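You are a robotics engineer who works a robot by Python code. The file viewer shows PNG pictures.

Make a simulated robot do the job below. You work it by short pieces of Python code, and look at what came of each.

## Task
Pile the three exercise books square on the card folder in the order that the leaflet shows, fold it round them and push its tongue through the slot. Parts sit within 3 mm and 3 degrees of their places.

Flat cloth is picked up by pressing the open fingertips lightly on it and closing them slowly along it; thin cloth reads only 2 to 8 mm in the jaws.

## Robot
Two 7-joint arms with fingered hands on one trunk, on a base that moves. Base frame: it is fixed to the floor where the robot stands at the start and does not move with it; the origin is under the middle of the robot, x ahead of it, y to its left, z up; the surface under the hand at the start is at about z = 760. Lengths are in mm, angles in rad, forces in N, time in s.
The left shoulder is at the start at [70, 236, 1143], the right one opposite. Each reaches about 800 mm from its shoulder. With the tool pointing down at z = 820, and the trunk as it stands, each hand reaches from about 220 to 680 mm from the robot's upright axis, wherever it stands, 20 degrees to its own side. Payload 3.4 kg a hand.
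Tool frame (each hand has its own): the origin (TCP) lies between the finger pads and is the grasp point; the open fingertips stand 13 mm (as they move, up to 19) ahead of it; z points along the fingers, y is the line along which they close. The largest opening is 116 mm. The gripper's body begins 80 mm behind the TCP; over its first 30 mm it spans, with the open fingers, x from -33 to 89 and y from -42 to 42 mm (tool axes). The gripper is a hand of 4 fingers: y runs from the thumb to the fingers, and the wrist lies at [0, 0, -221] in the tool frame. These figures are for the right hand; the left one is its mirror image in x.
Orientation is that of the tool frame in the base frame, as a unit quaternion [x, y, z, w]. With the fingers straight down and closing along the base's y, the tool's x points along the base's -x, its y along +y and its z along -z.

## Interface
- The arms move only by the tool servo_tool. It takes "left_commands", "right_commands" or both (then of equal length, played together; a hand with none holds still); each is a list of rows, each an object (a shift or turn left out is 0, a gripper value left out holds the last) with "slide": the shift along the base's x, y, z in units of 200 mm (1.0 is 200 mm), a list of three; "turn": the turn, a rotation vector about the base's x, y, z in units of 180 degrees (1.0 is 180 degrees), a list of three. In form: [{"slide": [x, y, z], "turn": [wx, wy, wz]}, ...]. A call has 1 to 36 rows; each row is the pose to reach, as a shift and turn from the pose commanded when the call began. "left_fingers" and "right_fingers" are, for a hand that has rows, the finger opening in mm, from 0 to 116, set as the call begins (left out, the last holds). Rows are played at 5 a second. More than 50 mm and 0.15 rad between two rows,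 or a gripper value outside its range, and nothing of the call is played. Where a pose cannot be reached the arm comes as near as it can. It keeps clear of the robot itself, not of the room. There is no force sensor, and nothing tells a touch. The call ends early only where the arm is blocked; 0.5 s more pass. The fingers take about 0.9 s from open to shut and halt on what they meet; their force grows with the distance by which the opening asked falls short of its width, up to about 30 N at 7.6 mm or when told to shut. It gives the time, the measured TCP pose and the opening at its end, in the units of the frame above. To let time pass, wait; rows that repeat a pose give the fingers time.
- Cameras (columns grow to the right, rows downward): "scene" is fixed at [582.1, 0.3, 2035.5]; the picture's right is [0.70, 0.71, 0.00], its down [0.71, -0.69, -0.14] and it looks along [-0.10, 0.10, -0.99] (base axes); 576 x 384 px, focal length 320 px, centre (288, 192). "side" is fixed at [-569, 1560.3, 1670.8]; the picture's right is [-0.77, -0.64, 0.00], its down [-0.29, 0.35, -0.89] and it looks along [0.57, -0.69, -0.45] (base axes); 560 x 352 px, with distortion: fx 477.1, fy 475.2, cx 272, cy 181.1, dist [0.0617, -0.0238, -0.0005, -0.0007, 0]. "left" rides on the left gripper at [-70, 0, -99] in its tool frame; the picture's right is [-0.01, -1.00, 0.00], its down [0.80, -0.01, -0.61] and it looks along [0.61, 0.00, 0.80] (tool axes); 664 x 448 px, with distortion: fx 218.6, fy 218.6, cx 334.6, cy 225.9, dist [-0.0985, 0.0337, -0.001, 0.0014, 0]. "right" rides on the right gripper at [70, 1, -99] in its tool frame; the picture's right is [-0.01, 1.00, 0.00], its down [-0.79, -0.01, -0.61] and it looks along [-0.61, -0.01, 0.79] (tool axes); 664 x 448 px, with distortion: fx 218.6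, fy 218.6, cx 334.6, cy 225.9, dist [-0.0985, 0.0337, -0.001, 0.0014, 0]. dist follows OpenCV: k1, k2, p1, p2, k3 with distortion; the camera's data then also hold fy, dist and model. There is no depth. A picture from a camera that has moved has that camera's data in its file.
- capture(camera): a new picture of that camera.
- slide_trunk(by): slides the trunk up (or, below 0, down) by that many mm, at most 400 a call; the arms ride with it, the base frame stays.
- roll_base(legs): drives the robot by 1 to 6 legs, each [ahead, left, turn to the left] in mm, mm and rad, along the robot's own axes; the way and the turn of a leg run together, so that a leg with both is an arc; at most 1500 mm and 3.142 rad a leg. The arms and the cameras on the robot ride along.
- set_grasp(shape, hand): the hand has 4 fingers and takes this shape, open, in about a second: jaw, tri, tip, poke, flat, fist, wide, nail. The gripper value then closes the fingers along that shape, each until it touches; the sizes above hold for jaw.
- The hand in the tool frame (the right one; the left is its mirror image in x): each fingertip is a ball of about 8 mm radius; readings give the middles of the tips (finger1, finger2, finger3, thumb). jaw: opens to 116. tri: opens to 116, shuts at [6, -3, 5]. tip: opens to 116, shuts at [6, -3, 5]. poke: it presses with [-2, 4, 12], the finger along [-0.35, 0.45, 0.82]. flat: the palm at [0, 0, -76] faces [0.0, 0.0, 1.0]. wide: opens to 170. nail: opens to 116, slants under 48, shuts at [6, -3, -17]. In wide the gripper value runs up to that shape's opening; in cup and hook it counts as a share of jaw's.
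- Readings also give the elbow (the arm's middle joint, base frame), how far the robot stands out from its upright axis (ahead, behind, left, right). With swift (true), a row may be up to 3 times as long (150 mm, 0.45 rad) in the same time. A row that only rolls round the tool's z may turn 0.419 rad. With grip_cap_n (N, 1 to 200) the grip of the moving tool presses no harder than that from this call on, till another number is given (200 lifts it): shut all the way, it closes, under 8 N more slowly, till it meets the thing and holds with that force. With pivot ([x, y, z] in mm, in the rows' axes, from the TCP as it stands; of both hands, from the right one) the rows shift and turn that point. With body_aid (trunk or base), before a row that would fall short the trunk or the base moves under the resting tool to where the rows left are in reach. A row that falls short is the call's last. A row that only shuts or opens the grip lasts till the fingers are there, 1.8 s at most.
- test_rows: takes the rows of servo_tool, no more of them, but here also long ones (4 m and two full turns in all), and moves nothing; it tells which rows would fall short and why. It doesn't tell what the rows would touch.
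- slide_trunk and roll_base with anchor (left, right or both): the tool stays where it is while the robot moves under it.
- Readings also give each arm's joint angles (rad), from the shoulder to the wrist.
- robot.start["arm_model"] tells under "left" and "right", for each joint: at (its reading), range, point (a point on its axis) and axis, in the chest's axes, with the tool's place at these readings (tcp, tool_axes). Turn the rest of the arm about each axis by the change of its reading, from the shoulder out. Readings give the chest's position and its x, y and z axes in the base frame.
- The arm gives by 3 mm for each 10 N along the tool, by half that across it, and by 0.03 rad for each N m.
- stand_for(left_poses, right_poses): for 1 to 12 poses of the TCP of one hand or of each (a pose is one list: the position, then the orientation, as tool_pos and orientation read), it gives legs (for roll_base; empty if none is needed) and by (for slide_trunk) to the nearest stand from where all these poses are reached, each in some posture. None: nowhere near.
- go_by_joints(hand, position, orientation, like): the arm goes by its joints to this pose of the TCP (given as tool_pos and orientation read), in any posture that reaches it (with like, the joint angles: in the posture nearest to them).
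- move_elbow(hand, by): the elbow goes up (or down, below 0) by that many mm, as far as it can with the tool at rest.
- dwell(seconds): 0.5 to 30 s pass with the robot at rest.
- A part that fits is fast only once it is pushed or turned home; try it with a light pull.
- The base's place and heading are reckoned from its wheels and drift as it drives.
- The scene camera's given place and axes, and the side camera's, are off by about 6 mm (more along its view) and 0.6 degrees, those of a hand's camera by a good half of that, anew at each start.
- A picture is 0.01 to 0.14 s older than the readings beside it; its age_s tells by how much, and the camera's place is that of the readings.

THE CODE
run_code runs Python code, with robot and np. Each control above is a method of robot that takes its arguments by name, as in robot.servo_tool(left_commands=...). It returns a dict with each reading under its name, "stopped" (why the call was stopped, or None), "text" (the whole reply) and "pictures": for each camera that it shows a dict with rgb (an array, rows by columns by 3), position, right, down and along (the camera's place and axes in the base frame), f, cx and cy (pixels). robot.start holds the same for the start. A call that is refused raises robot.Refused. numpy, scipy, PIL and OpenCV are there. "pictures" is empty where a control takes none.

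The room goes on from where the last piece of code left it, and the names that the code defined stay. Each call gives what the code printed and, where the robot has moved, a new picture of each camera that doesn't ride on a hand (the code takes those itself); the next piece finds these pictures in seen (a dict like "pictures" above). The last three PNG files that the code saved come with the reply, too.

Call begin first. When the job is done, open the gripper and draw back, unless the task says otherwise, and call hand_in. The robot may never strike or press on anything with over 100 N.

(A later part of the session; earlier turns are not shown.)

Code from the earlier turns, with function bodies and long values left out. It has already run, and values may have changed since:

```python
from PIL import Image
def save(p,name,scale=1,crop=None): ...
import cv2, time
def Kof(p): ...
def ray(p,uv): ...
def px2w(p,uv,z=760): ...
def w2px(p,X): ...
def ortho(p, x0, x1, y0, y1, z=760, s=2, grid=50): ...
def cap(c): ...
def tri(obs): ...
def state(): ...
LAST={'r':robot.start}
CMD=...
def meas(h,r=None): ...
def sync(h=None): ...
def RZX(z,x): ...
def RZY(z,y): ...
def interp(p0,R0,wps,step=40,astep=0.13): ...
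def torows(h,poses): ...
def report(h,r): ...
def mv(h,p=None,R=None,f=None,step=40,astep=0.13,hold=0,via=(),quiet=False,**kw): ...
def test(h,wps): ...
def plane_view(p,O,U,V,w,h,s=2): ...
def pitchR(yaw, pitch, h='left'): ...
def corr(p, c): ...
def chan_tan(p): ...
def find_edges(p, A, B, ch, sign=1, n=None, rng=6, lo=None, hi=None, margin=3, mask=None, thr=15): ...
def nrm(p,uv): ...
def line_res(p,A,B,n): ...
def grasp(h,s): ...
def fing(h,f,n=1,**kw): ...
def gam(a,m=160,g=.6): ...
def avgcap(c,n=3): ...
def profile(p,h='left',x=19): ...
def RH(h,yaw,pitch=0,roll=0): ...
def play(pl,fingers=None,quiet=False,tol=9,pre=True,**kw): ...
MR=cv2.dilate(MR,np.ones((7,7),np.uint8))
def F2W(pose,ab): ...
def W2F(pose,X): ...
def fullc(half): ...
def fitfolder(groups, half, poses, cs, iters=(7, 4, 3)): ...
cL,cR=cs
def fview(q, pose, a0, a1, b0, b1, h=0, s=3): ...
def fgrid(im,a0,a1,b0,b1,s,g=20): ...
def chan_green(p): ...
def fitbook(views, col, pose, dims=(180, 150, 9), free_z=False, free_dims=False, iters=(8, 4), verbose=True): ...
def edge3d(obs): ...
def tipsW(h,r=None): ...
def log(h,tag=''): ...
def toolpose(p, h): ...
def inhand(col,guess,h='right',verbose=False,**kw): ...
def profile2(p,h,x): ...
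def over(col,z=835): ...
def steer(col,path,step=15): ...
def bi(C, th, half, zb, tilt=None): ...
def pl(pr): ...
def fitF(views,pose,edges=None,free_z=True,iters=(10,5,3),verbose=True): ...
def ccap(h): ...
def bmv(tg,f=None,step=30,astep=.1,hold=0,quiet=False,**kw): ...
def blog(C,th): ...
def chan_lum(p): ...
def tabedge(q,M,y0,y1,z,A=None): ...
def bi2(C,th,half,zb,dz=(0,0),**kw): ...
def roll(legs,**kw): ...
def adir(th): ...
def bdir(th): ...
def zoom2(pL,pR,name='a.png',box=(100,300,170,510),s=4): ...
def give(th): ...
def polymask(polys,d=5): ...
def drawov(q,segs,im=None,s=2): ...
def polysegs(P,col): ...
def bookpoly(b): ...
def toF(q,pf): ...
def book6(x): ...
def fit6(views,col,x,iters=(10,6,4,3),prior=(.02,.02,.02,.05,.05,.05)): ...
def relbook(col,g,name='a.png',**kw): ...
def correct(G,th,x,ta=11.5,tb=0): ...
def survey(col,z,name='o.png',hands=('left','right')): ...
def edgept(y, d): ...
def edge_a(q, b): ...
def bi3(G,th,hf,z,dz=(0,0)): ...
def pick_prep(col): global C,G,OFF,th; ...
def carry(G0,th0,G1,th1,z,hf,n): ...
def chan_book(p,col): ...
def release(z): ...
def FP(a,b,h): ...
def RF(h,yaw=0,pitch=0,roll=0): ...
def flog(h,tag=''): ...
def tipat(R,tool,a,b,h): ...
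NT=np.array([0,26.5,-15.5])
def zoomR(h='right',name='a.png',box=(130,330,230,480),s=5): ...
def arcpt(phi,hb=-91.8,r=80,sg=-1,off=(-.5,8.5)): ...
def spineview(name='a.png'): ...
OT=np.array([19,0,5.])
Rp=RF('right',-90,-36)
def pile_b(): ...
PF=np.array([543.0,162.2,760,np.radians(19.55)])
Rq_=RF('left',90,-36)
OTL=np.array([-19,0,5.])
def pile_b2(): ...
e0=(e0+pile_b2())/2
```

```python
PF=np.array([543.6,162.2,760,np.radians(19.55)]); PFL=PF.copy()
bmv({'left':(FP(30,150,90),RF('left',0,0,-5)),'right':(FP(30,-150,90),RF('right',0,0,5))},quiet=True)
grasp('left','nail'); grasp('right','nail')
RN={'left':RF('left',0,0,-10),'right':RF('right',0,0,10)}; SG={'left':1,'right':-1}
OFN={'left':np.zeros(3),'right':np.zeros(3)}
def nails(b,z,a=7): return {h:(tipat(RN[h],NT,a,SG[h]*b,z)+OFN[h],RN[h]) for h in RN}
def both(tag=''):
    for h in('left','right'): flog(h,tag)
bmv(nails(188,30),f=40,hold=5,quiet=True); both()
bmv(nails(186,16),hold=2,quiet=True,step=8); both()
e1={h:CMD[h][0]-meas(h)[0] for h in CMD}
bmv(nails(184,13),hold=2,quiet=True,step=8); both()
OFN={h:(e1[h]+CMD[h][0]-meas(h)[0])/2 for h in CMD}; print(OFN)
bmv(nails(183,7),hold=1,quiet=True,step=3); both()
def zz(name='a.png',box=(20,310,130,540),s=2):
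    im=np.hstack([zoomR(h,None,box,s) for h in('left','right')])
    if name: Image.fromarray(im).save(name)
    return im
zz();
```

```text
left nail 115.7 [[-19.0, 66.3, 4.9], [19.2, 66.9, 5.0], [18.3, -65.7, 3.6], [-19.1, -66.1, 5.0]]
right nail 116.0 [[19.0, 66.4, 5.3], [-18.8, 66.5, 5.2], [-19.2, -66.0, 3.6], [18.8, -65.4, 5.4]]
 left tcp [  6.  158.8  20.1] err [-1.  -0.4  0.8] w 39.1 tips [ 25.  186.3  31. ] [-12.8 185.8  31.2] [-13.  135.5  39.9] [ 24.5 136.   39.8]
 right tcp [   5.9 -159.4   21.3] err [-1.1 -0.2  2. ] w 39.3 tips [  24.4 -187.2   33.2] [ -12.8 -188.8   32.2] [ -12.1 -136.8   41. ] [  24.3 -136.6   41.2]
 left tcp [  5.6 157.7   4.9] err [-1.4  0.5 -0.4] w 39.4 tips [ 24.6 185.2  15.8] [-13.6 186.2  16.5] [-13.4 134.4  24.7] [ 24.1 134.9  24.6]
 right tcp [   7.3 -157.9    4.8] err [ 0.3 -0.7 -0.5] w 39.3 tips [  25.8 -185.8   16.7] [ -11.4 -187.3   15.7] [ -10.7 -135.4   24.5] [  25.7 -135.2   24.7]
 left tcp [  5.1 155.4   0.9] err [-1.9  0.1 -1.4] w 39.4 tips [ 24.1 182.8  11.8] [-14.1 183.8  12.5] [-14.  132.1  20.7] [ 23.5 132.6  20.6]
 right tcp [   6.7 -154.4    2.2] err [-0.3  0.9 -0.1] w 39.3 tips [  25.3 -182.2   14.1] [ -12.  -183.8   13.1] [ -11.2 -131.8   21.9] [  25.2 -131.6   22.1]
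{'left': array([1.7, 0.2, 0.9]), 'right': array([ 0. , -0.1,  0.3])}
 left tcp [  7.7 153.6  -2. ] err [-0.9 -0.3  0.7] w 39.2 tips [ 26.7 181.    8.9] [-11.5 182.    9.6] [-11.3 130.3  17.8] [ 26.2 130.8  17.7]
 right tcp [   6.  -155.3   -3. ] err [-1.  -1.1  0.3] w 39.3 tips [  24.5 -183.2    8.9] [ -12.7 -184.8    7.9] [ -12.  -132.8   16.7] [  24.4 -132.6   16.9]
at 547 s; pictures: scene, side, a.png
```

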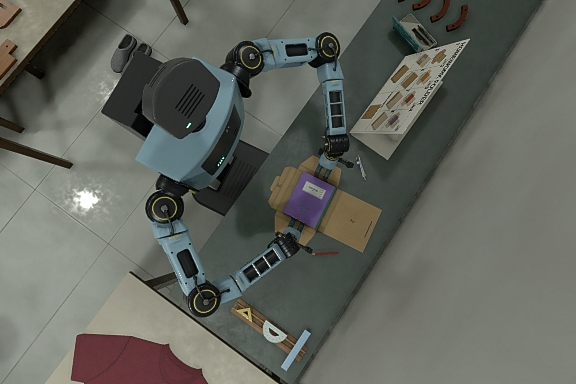

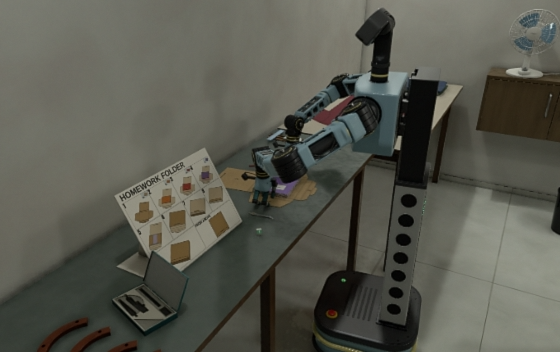

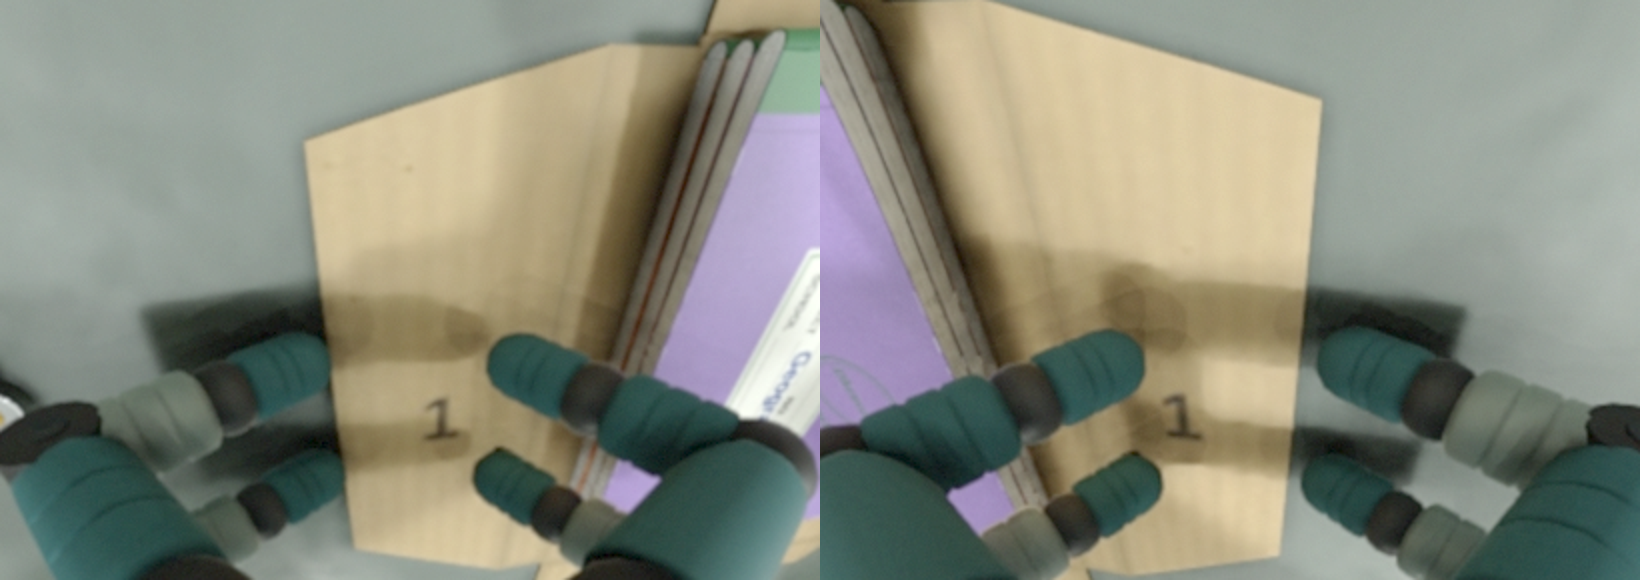

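```python
OFN['left']=OFN['left']+np.r_[2.2*bdir(19.55),0]; OFN['right']=OFN['right']+np.r_[.7*bdir(19.55),0]
bmv(nails(181,5),quiet=True,step=2)
bmv(nails(175,5),hold=1,quiet=True,step=2); both(175)
bmv(nails(172.5,5),hold=1,quiet=True,step=1.5); both(172.5); i1=zz(None)
def inner(beta,r=58.5): return 113.9+r*np.cos(np.radians(beta)), .5+r*np.sin(np.radians(beta))+8.0
def nailpath(pts,hold=1,**kw):
    ps=[nails(b,z) for b,z in pts]; ps+=[ps[-1]]*hold
    return play({h:[p[h] for p in ps] for h in RN},quiet=True,**kw)
nailpath([inner(x) for x in (0,3,6,10,14)]); both(14); i2=zz(None)
Image.fromarray(np.vstack([i1,i2])).save('a.png')
```

```text
175 left tcp [  7.5 150.3  -2.2] err [-1.1  2.3  2.5] w 39.9 tips [ 26.5 177.7   9. ] [-11.7 178.7   9.7] [-11.5 126.8  17.4] [ 26.  127.4  17.3]
175 right tcp [   8.5 -146.8   -2.3] err [ 1.5 -1.2  3. ] w 39.3 tips [  27.  -174.6    9.7] [ -10.2 -176.2    8.7] [  -9.5 -124.2   17.3] [  26.9 -124.    17.6]
172.5 left tcp [  7.5 147.4  -1.2] err [-1.2  1.8  3.5] w 40.2 tips [ 27.1 176.4   9. ] [-11.6 176.3   9.4] [-11.6 123.9  18.3] [ 25.9 124.4  18.2]
172.5 right tcp [   8.3 -145.1   -1.8] err [ 1.3 -2.   3.5] w 40.5 tips [  27.7 -174.5    8.8] [ -10.  -175.     8.3] [  -9.6 -122.4   17.8] [  26.8 -122.2   18. ]
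14 left tcp [  8.7 145.9  11.6] err [ 0.1  2.1 -1.3] w 39.9 tips [ 28.3 174.9  22.8] [ -9.9 175.7  22.9] [-10.2 122.4  31.3] [ 27.3 123.   31.1]
14 right tcp [   6.8 -143.8   13.2] err [-0.2 -2.5  0.9] w 39.8 tips [  26.1 -173.2   23.7] [ -11.6 -173.7   23.2] [ -11.2 -121.2   32.8] [  25.2 -121.    33. ]
at 552 s; pictures: scene, side, a.png
```

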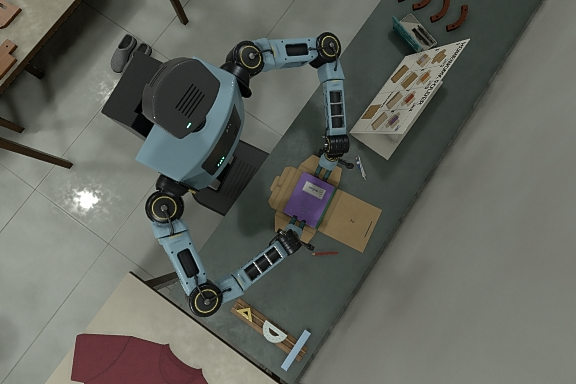

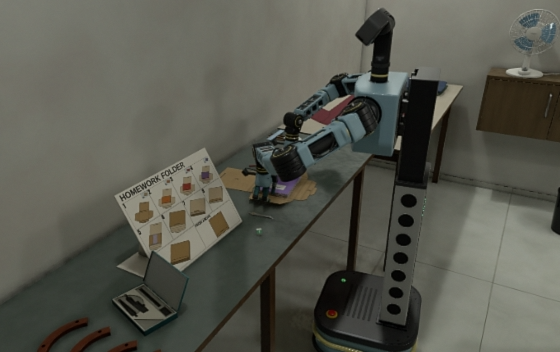

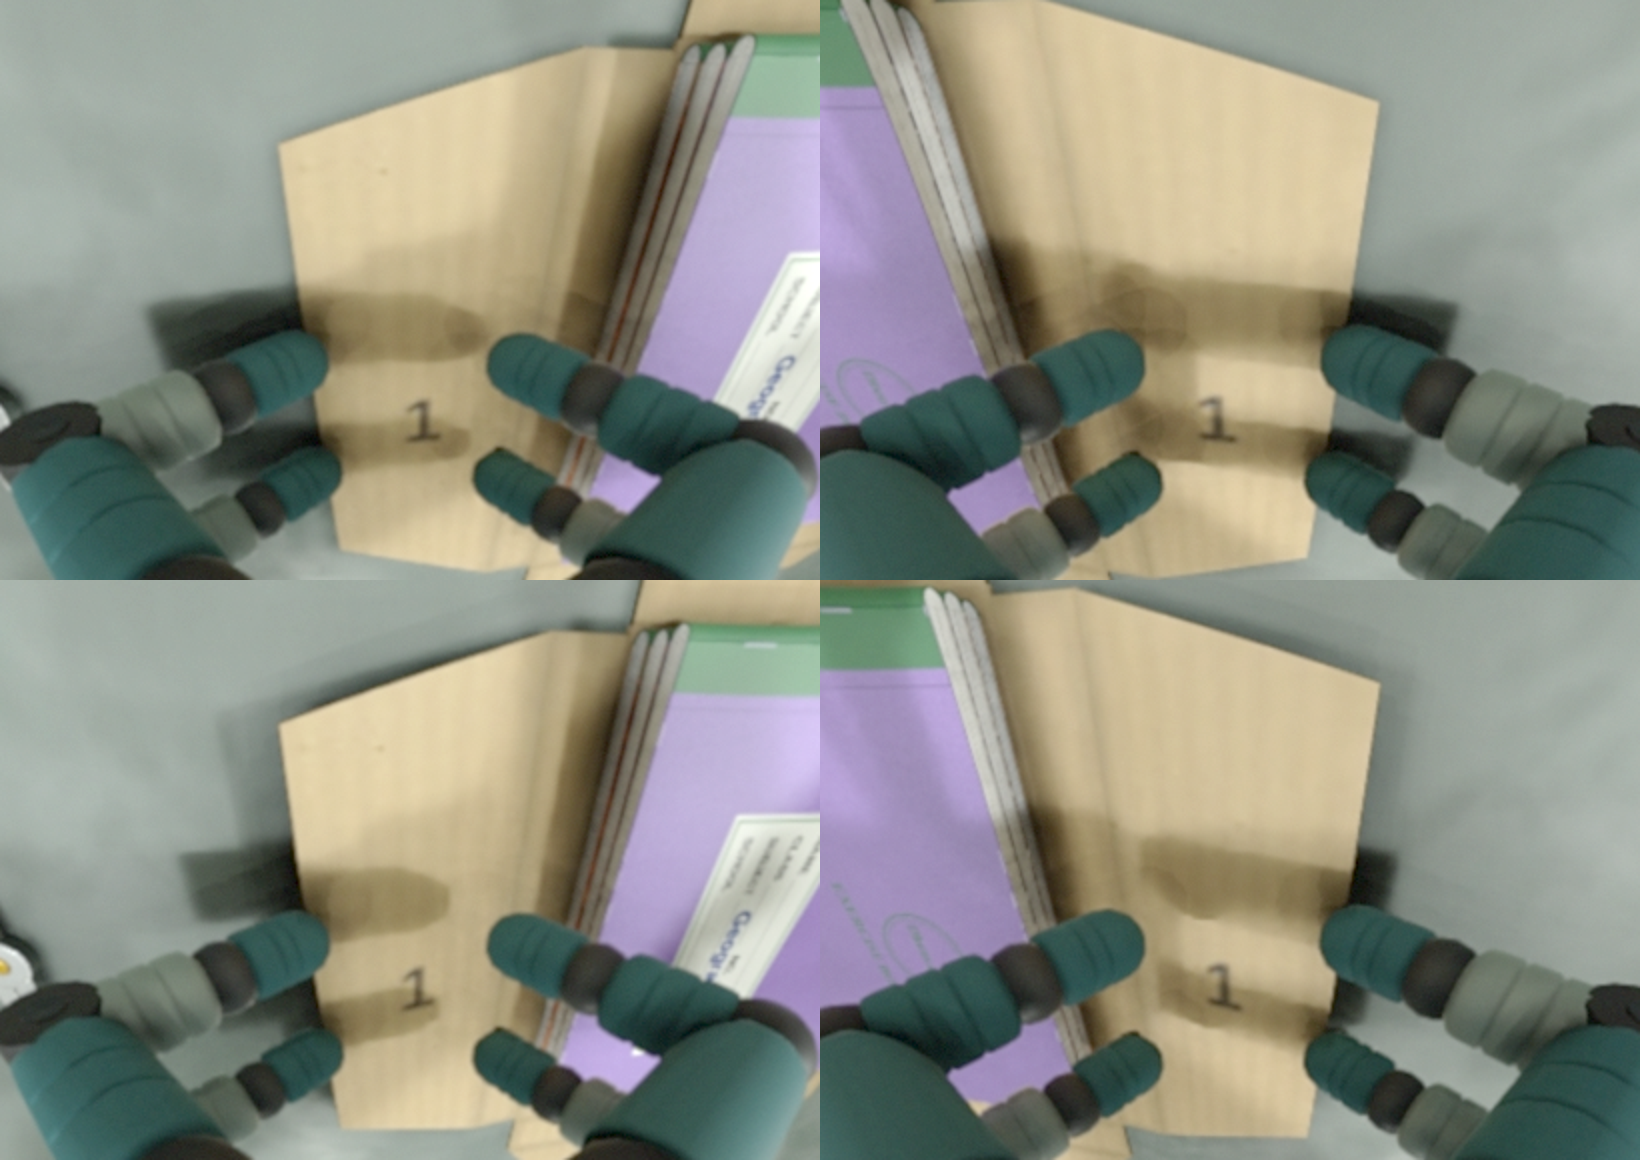

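```python
nailpath([inner(x) for x in (18,22,26,30)]); both(30); i1=zz(None)
nailpath([inner(x,58.8) for x in (35,40,45,50,55)]); both(55); i2=zz(None)
Image.fromarray(np.vstack([i1,i2])).save('a.png')
```

```text
30 left tcp [  8.3 141.1  27.6] err [-0.4  3.4 -0.4] w 39.4 tips [ 27.5 170.   39.4] [-10.5 168.9  39.3] [-10.7 117.6  47.2] [ 26.8 118.1  47.1]
30 right tcp [   8.1 -138.    28.3] err [ 1.1 -2.8  0.9] w 39.3 tips [  27.4 -166.1   39.6] [ -11.7 -166.3   40.1] [  -9.9 -115.3   47.9] [  26.5 -115.1   48.1]
55 left tcp [  7.9 121.6  48.2] err [-0.7  0.8  1.3] w 39.7 tips [ 27.1 150.5  60. ] [-10.9 149.3  59.9] [-11.   98.1  67.9] [26.5 98.7 67.8]
55 right tcp [   7.1 -119.2   47.4] err [ 0.1 -1.   1.1] w 39.3 tips [  26.4 -147.2   58.7] [ -12.6 -147.5   59.2] [-11.  -96.6  67. ] [ 25.4 -96.2  67.2]
at 555 s; pictures: scene, side, a.png
```

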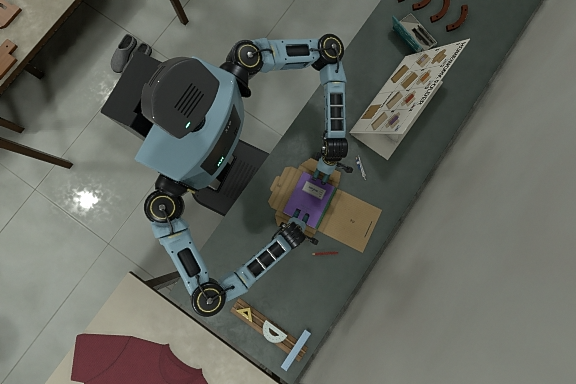

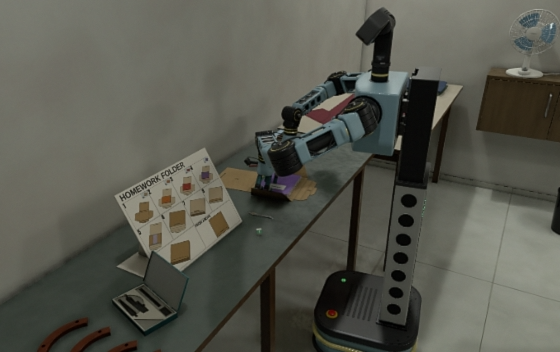

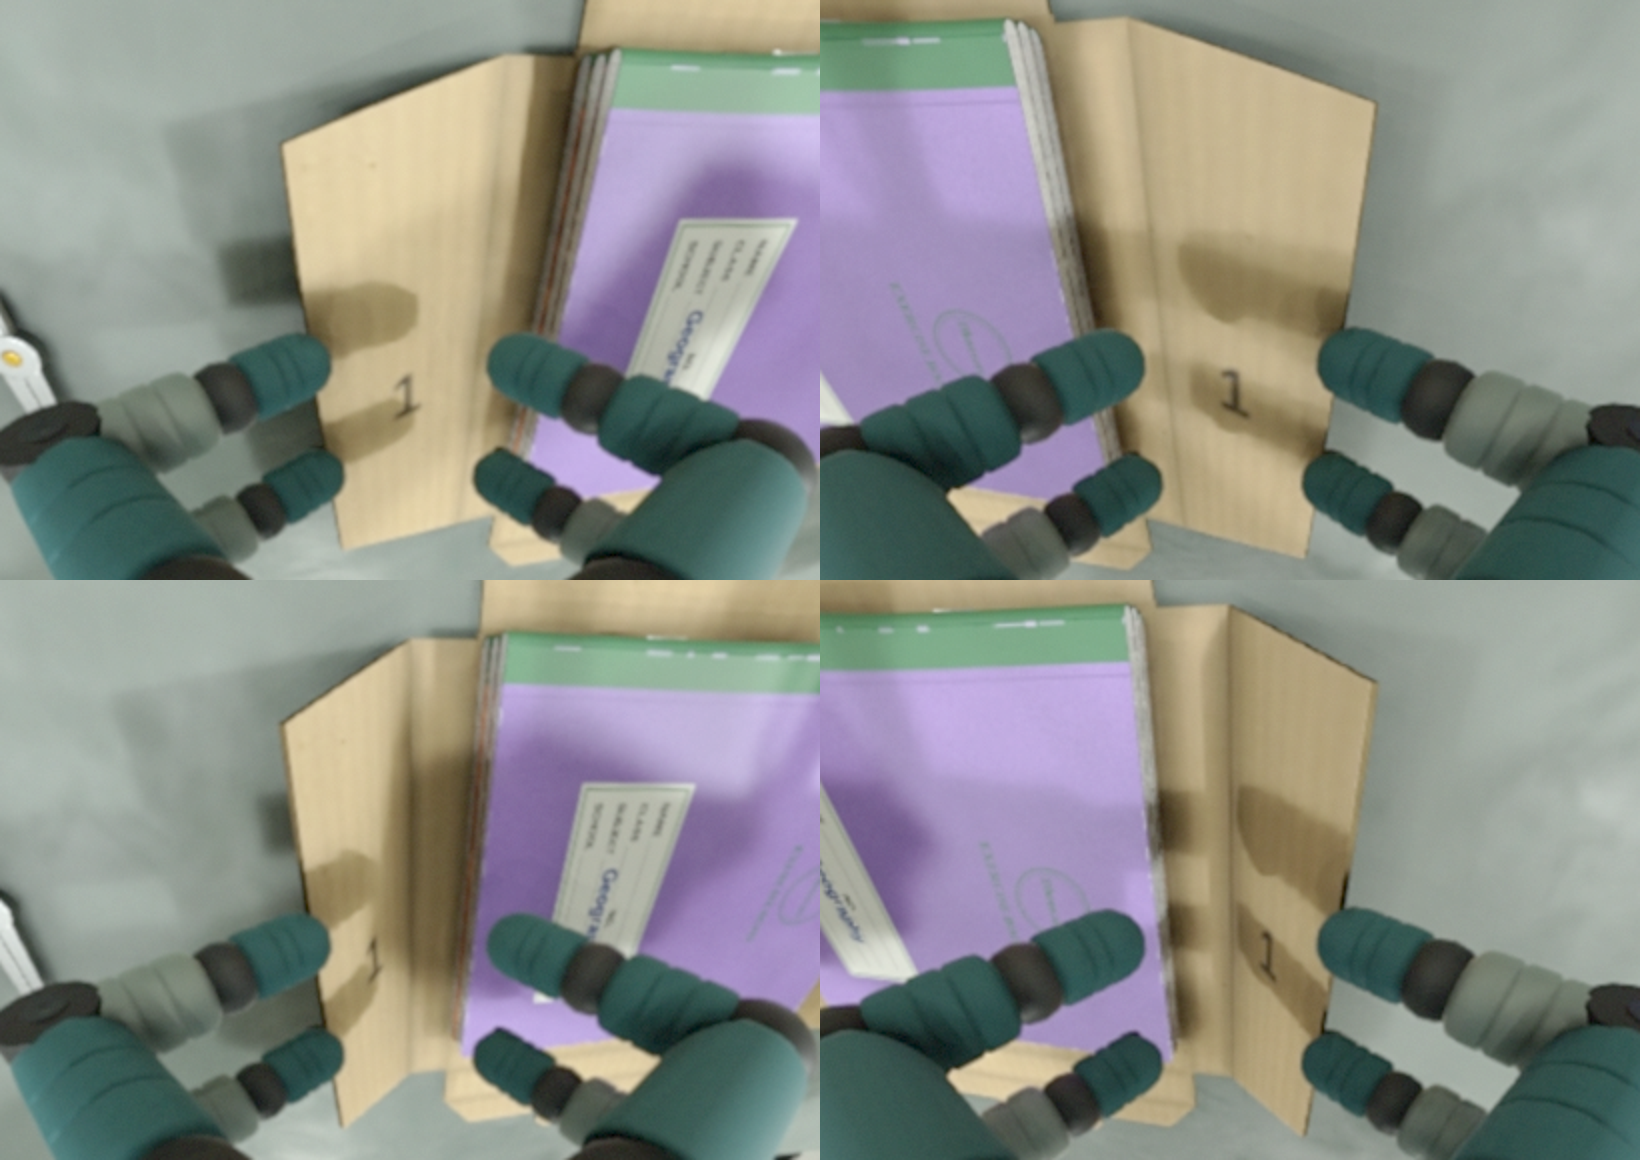

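```python
nailpath([inner(x,58.8) for x in (61,67,73,79,85,90,95)]); both(95); i1=zz(None)
b,z=inner(95,58.8)
nailpath([inner(x,60.5) for x in (90,84,78)]+[inner(72,63),inner(66,68),inner(60,76)],hold=3); both('off'); i2=zz(None)
Image.fromarray(np.vstack([i1,i2])).save('a.png')
```

```text
95 left tcp [ 7.3 83.6 58.2] err [-1.4  1.7  0.8] w 40.0 tips [ 26.6 112.5  69.9] [-11.4 111.4  69.9] [-11.7  60.2  77.9] [25.8 60.7 77.7]
95 right tcp [  8.3 -80.6  58.8] err [ 1.3 -1.3  2. ] w 39.4 tips [  27.5 -108.7   70.1] [ -11.5 -108.9   70.6] [ -9.8 -58.   78.3] [ 26.6 -57.7  78.6]
off left tcp [  9.  125.7  63. ] err [ 0.3  0.8 -1.6] w 40.2 tips [ 28.3 154.7  74.6] [ -9.8 154.3  74. ] [-10.  102.4  82.8] [ 27.5 102.9  82.6]
off right tcp [   7.6 -122.2   64.7] err [0.7 0.3 0.7] w 39.6 tips [  26.9 -150.4   75.8] [ -11.6 -151.6   73.5] [-10.4 -99.7  84.4] [ 26.  -99.4  84.6]
at 558 s; pictures: scene, side, a.png
```

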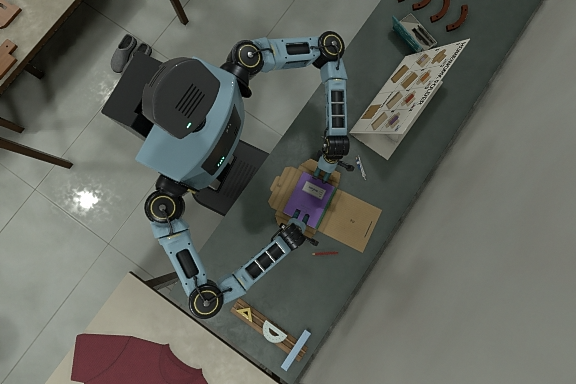

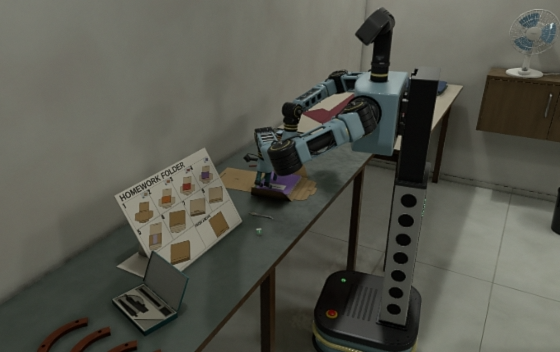

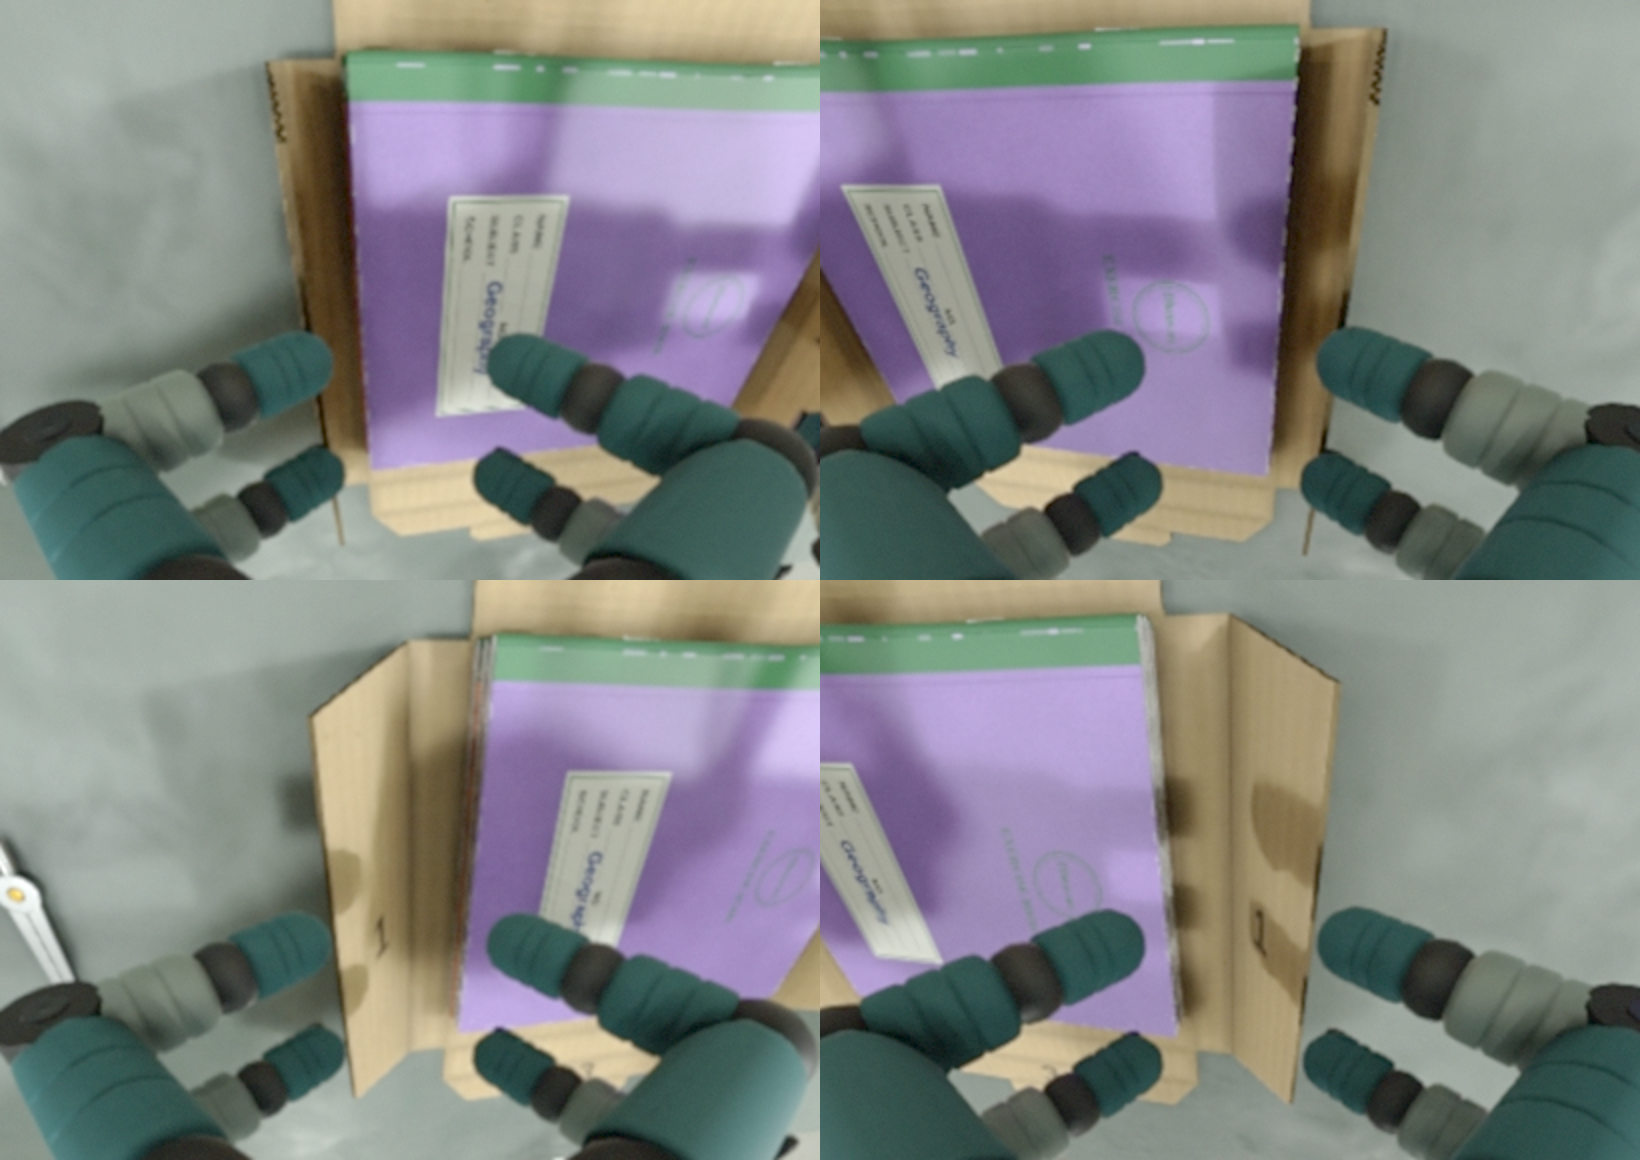

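```python
def camF(h,p=None):
    q=corr(p if p is not None else cap(h),cL if h=='left' else cR); pf=PF.copy(); pf[2]=759.3 if h=='left' else 763
    return toF(q,pf)   # heights above the table
def onplane(q,uv,axis,val):
    d=ray(q,uv); o=q['position']; t=(val-o[axis])/d[:,axis]; return o+d*t[:,None]
qL=camF('left'); qR=camF('right')
print(onplane(qL,[(130+310/2,20+137/2)],0,72.4),onplane(qL,[(130+357/2,20+517/2)],0,-58.4),onplane(qL,[(130+408/2,20+61/2)],2,1))
print(onplane(qR,[(130+(1339-820)/2,20+102/2)],0,72.4),onplane(qR,[(130+(1293-820)/2,20+522/2)],0,-58.4),onplane(qR,[(130+(1232-820)/2,20+35/2)],2,1))
```

```text
[[ 72.4 143.2  78.6]] [[-58.4 142.6  53.5]] [[ 86.4 113.7   1. ]]
[[  72.4 -146.4   29.1]] [[ -58.4 -146.3   50.7]] [[  88.3 -115.4    1. ]]
at 558 s; pictures: none, as the robot has not moved
```

```python
bmv(nails(170,110),quiet=True,step=20)
grasp('left','jaw'); grasp('right','jaw')
RS={'left':RF('left',90),'right':RF('right',-90)}; IT={'left':np.array([19,0,5.]),'right':np.array([-19,0,5.])}
def side(b,z,a=6): return {h:(tipat(RS[h],IT[h],a,SG[h]*b,z),RS[h]) for h in RS}
bmv(side(168,100),f=90,hold=2,quiet=True); sync()
bmv(side(166,42),quiet=True,step=20,hold=1); both()
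def sidepath(pts,hold=1,**kw):
    ps=[side(b,z) for b,z in pts]; ps+=[ps[-1]]*hold
    return play({h:[p[h] for p in ps] for h in RS},quiet=True,**kw)
def fl(t1,t2,d=40,r=9):
    t1=np.radians(t1); ph=t1+np.radians(t2)
    return tuple(np.array([93.8,.5])+20.3*np.array([np.cos(t1),np.sin(t1)])+d*np.array([np.cos(ph),np.sin(ph)])+r*np.array([np.sin(ph),-np.cos(ph)]))
sidepath([(155,42),(145,43),(135,44),(125,45),fl(15,88),fl(25,89),fl(35,90),fl(45,90)]); both(45)
save(cap('left'),'a.png',1.5); save(cap('right'),'b.png',1.5)
```

```text
left jaw 114.0 [[-18.8, 65.2, 5.0], [18.7, 64.2, 5.5], [19.2, -65.2, 3.4], [-19.3, -65.5, 5.1]]
right jaw 114.1 [[19.6, 64.2, 4.6], [-19.1, 65.2, 5.3], [-17.9, -65.0, 4.3], [18.5, -65.1, 5.7]]
 left tcp [  6.6 187.8  48.9] err [0.6 2.8 1.9] w 90.4 tips [-47.1 207.3  43.5] [-46.4 168.   43.8] [ 58.7 168.8  44. ] [ 59.1 206.   44.8]
 right tcp [   7.1 -184.    48. ] err [1.1 1.  1. ] w 89.2 tips [ -45.6 -202.7   42.7] [ -44.8 -165.5   42.7] [  60.  -164.5   43.7] [  60.3 -202.    44. ]
45 left tcp [  6.6 106.5  55.3] err [0.6 1.3 0.8] w 90.3 tips [-47.1 126.   49.9] [-46.4  86.7  50.2] [58.7 87.5 50.4] [ 59.1 124.7  51.2]
45 right tcp [   6.  -105.6   56.6] err [ 0.  -0.4  2.1] w 89.1 tips [ -46.7 -124.2   51.1] [-47.  -86.5  52.5] [ 59.  -86.3  52.4] [  59.2 -123.8   52.7]
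at 568 s; pictures: scene, side, a.png, b.png
```

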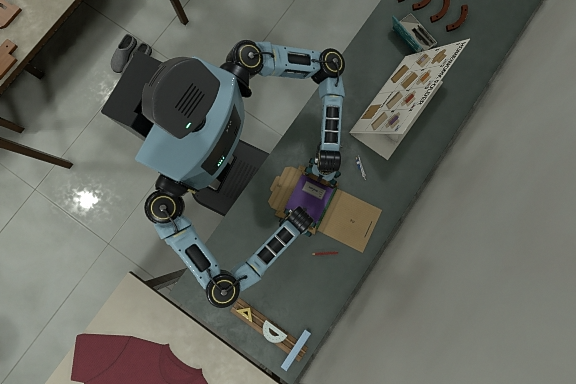

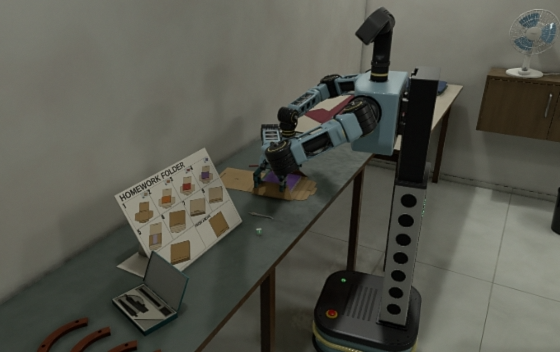

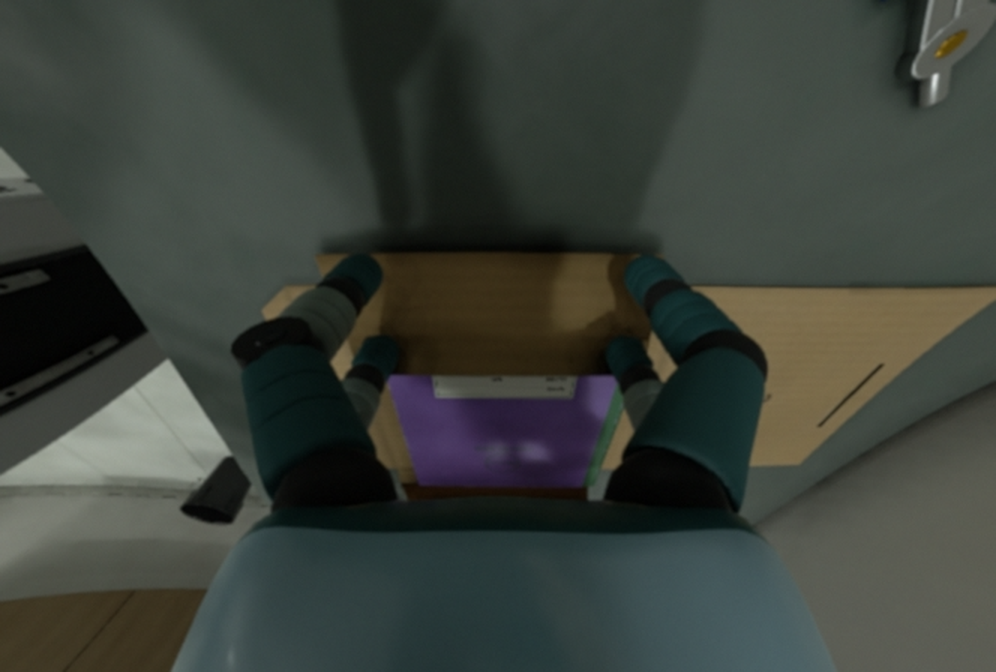

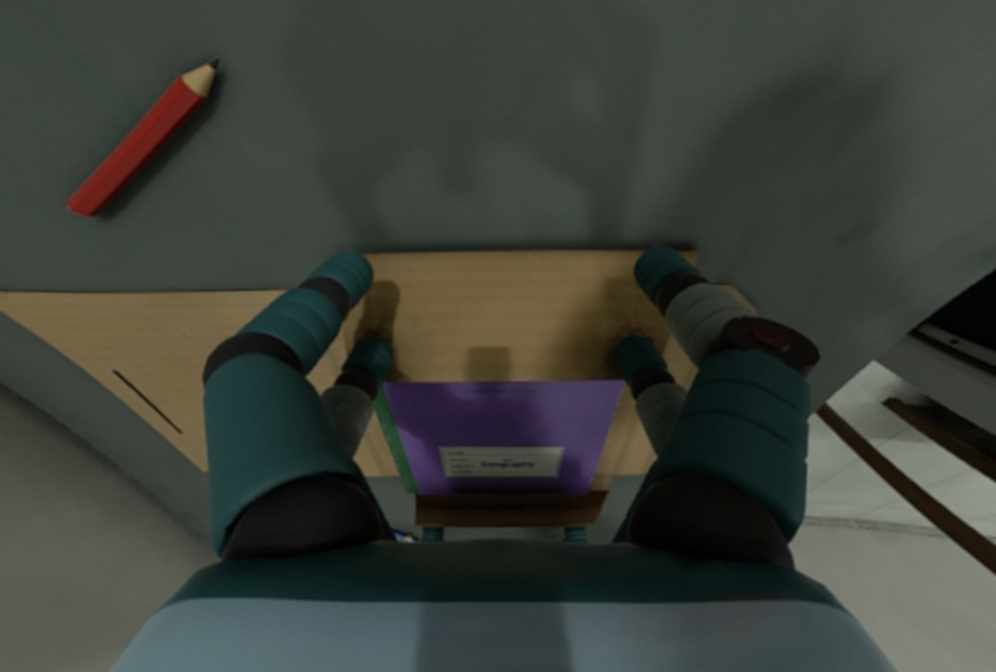

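```python
def raycirc(q,uv,c,r,ax=1,sg=1):
    # ray against a circle in the (ax, h) plane; returns angles (deg, from outward horizontal) of both hits
    d=ray(q,[uv])[0]; o=q['position']; D=np.array([sg*d[ax],d[2]]); O=np.array([sg*o[ax],o[2]])-c
    A=D@D;B=2*D@O;Cc=O@O-r*r; disc=B*B-4*A*Cc
    ts=[-B/2/A] if disc<0 else [(-B-np.sqrt(disc))/2/A,(-B+np.sqrt(disc))/2/A]
    return [(round(float(np.degrees(np.arctan2(*(O+t*D)[::-1]))),1),np.round(np.r_[o[1-ax]+t*d[1-ax],O+t*D+c],1)) for t in ts]
qL=camF('left'); qR=camF('right')
for q,sg,u1,u2 in((qL,1,(322/1.5,255/1.5),(500/1.5,376/1.5)),(qR,-1,(697/1.5,251/1.5),(500/1.5,381/1.5))):
    r1=raycirc(q,u1,np.array([93.8,.5]),20.8,1,sg); print(r1)
    print(raycirc(q,u2,r1[0][1][1:],60,1,sg))
```

```text
[(21.8, array([-82.4, 113.1,   8.2])), (-68.0, array([-98.7, 101.6, -18.8]))]
[(125.7, array([ 7.2, 78.1, 56.9])), (145.8, array([ 7. , 63.5, 41.9]))]
[(23.8, array([-85.7, 112.8,   8.9])), (-68.3, array([-103.4,  101.5,  -18.8]))]
[(125.7, array([ 7.2, 77.8, 57.6])), (144.7, array([ 7.5, 63.8, 43.5]))]
at 568 s; pictures: none, as the robot has not moved
```

```python
sidepath([(100,52),(115,54),(135,56),(155,60),(165,90)])
RW={'left':RF('left',0,0,-25),'right':RF('right',0,0,25)}; WT=np.array([0,43,5.])
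def pads(b,z,a=4): return {h:(tipat(RW[h],WT,a,SG[h]*b,z)+OFN[h],RW[h]) for h in RW}
def padpath(pts,hold=1,**kw):
    ps=[pads(b,z) for b,z in pts]; ps+=[ps[-1]]*hold
    return play({h:[p[h] for p in ps] for h in RW},quiet=True,**kw)
bmv(pads(175,100),f=70,hold=2,quiet=True); sync()
OFN={h:np.zeros(3) for h in RW}
bmv(pads(160,60),hold=1,quiet=True,step=15)
zz('a.png',box=(0,330,80,590),s=2); both()
```

```text
left tcp [  5.2 124.1  84.9] err [1.2 1.  2.2] w 70.2 tips [ 23.9 160.9  61.7] [-13.7 159.7  62.6] [-13.8  84.1  97.6] [24.7 82.9 98.6]
 right tcp [   3.4 -123.1   83.8] err [-0.6  0.   1.1] w 69.7 tips [  22.6 -160.5   61.8] [ -15.7 -159.7   60.6] [-15.5 -81.9  96.9] [ 23.1 -82.5  97.5]
at 575 s; pictures: scene, side
```

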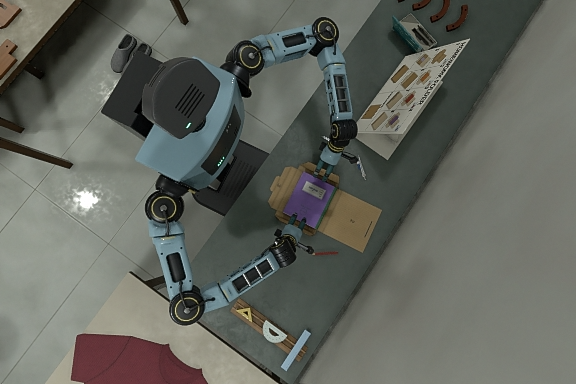

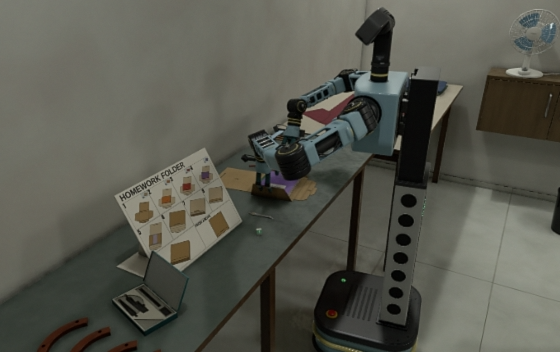

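```python
im=zz('z1.png',box=(0,330,80,590),s=2); print(im.shape)
Image.fromarray(im).resize((1530,495),Image.LANCZOS).save('z2.png')
```

```text
(660, 2040, 3)
at 575 s; pictures: z2.png
```

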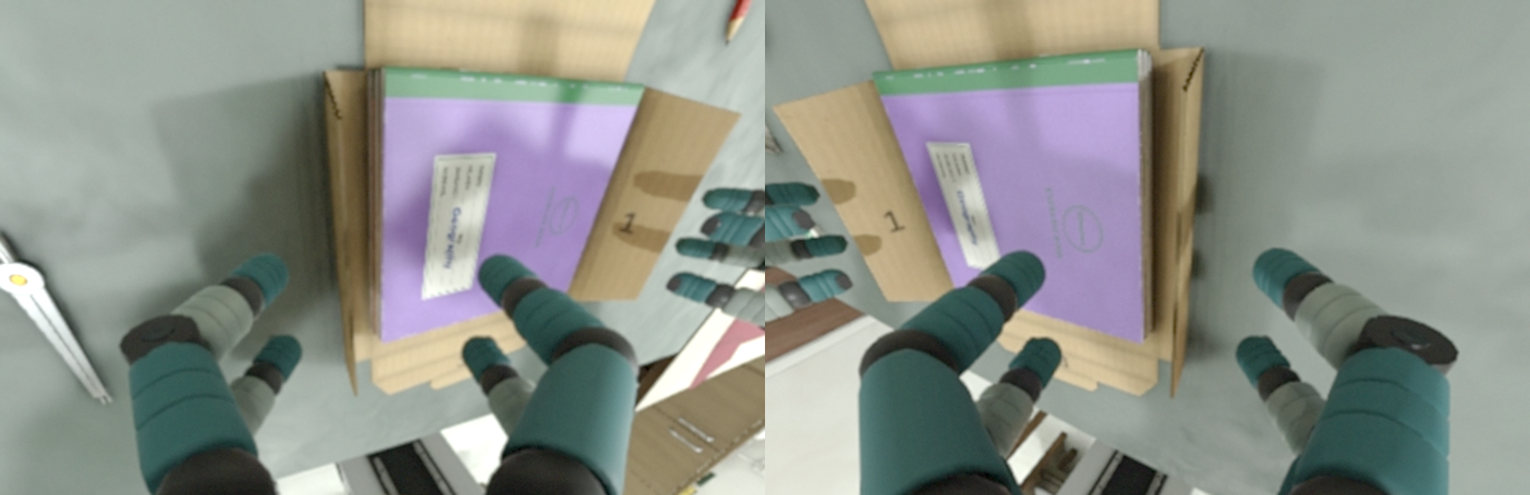

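```python
padpath([(152,42),(143,25),(136,14),(132,11)]); both()
def wp(t1,rad=30.5,ang=18.5): return 93.8+rad*np.cos(np.radians(t1+ang)), .5+rad*np.sin(np.radians(t1+ang))
padpath([(127,10.5),(124.5,10.5)]+[wp(t) for t in (0,7,14,21,28,35,45)]); both(45)
def zz2(name='a.png',box=(0,300,130,540)): return zz(name,box,2)
zz2();
```

```text
left tcp [ 3.8 95.9 35.1] err [-0.2  0.7  1.4] w 70.2 tips [ 22.4 132.6  11.9] [-15.2 131.4  12.8] [-15.3  55.8  47.8] [23.2 54.7 48.7]
 right tcp [  4.5 -94.6  34.1] err [0.5 0.6 0.4] w 69.6 tips [  24.  -132.    12.4] [ -14.3 -131.5   11.1] [-14.7 -53.4  46.8] [ 23.9 -53.7  47.5]
45 left tcp [ 4.5 73.  51.8] err [0.5 2.5 1.3] w 70.7 tips [ 23.1 109.8  28.6] [-14.5 108.6  29.5] [-14.6  33.   64.5] [23.9 31.8 65.5]
45 right tcp [  4.7 -70.5  51.8] err [0.7 0.  1.3] w 69.1 tips [  24.2 -108.    30.2] [ -14.1 -107.5   28.8] [-14.5 -29.3  64.5] [ 24.1 -29.7  65.2]
at 579 s; pictures: scene, side, a.png
```

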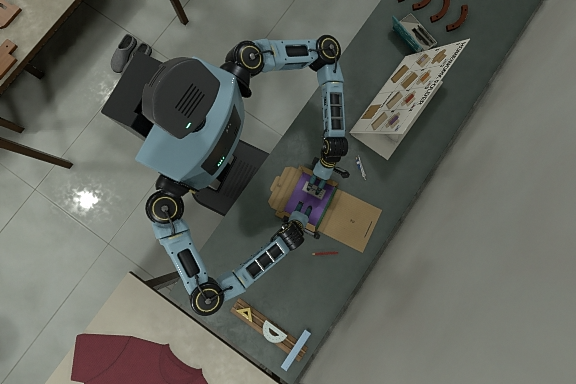

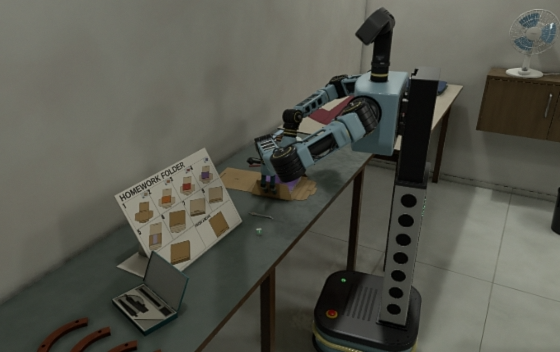

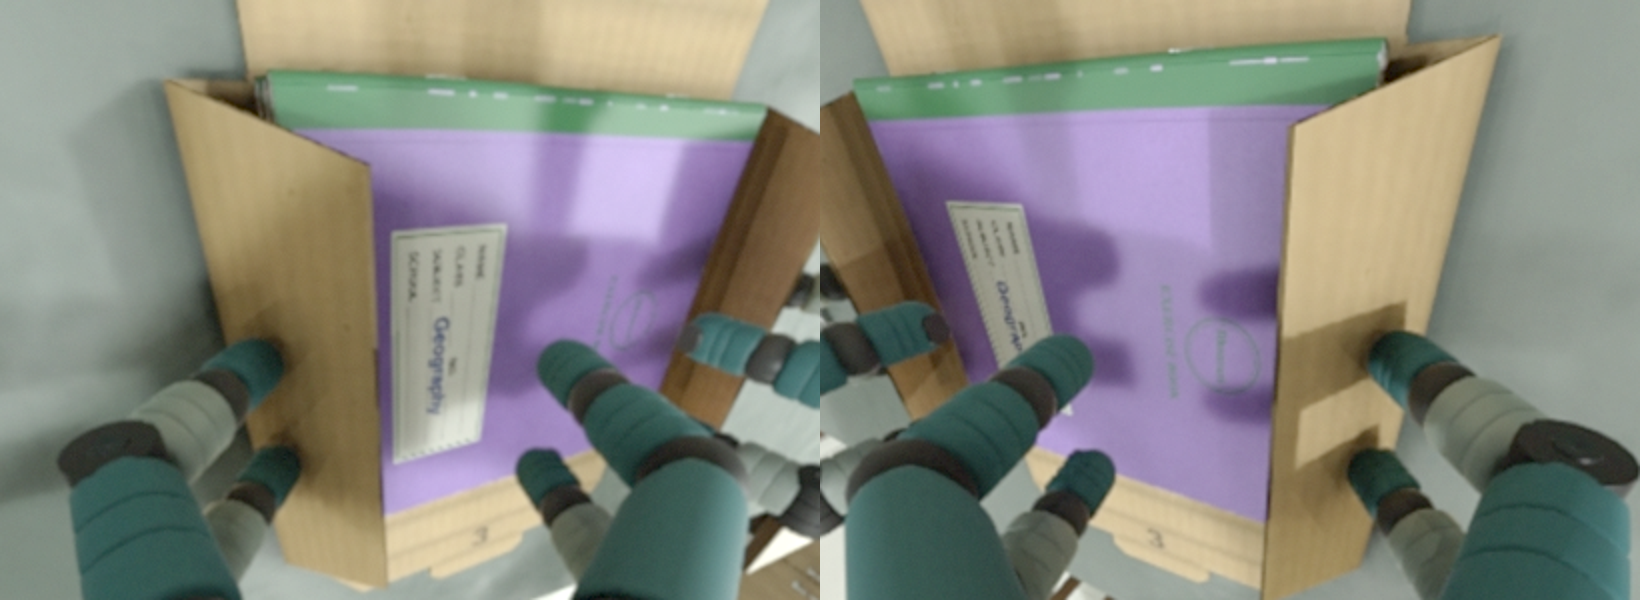

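```python
both()
qL=cap('left'); qR=cap('right')
im=np.vstack([cv2.resize(gam(qL['rgb']),None,fx=1.6,fy=1.6,interpolation=cv2.INTER_CUBIC),cv2.resize(gam(qR['rgb']),None,fx=1.6,fy=1.6,interpolation=cv2.INTER_CUBIC)])
Image.fromarray(im).save('a.png')
s=cap('side'); sc=cap('scene')
u=w2px(s,[FP(0,0,0)])[0]; print(u)
save(s,'b.png',6,(int(u[0]-80),int(u[1]-70),int(u[0]+80),int(u[1]+50)))
u=w2px(sc,[FP(0,0,0)])[0]; print(u)
save(sc,'c.png',6,(int(u[0]-80),int(u[1]-70),int(u[0]+80),int(u[1]+70)))
print(LAST['r']['text'])
```

```text
left tcp [ 4.5 73.  51.8] err [0.5 2.5 1.3] w 70.7 tips [ 23.1 109.8  28.6] [-14.5 108.6  29.5] [-14.6  33.   64.5] [23.9 31.8 65.5]
 right tcp [  4.7 -70.5  51.8] err [0.7 0.  1.3] w 69.1 tips [  24.2 -108.    30.2] [ -14.1 -107.5   28.8] [-14.5 -29.3  64.5] [ 24.1 -29.7  65.2]
[279.1 183.8]
[310.2 203.1]
time: 579.1
left_tool_pos: [523.4, 232.5, 811.8]
left_orientation: [-0.166, 0.962, -0.215, 0.036]
left_gripper_width: 70.7
left_shape: jaw
left_fingertips: [[-18.7, 43.1, 5.3], [18.9, 41.7, 5.1], [19.1, -41.6, 5.6], [-19.4, -43.1, 5.1]]
left_joint angles: [1.026, 0.833, -1.422, 1.892, -1.754, 1.068, -0.595]
left_elbow: [248.5, 495.9, 1063.0]
right_tool_pos: [571.6, 97.3, 811.8]
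right_orientation: [0.963, 0.167, -0.035, -0.21]
right_gripper_width: 69.1
right_shape: jaw
right_fingertips: [[19.4, 43.1, 4.1], [-18.9, 43.1, 5.5], [-19.1, -42.8, 5.6], [19.5, -42.7, 4.8]]
right_joint angles: [1.215, 0.806, -1.641, 1.895, -1.705, 0.962, -0.518]
right_elbow: [545.7, -281.3, 1094.7]
left joints allow a turn about the tool's z of: [2.443, -3.665]
right joints allow a turn about the tool's z of: [3.491, -2.443]
trunk travel left (down, up): [-674.0, 266.0]
robot x, y, heading: [159.4, 18.3, 0.347]
stands out: [514.0, 263.0, 486.0, 478.0]
chest position: [159.8, 18.2, 1167.4]
chest axes: [[0.9404, 0.3401, -0.0026], [-0.3401, 0.9404, 0.0], [0.0024, 0.0009, 1.0]]
at 579 s; pictures: a.png, b.png, c.png
```

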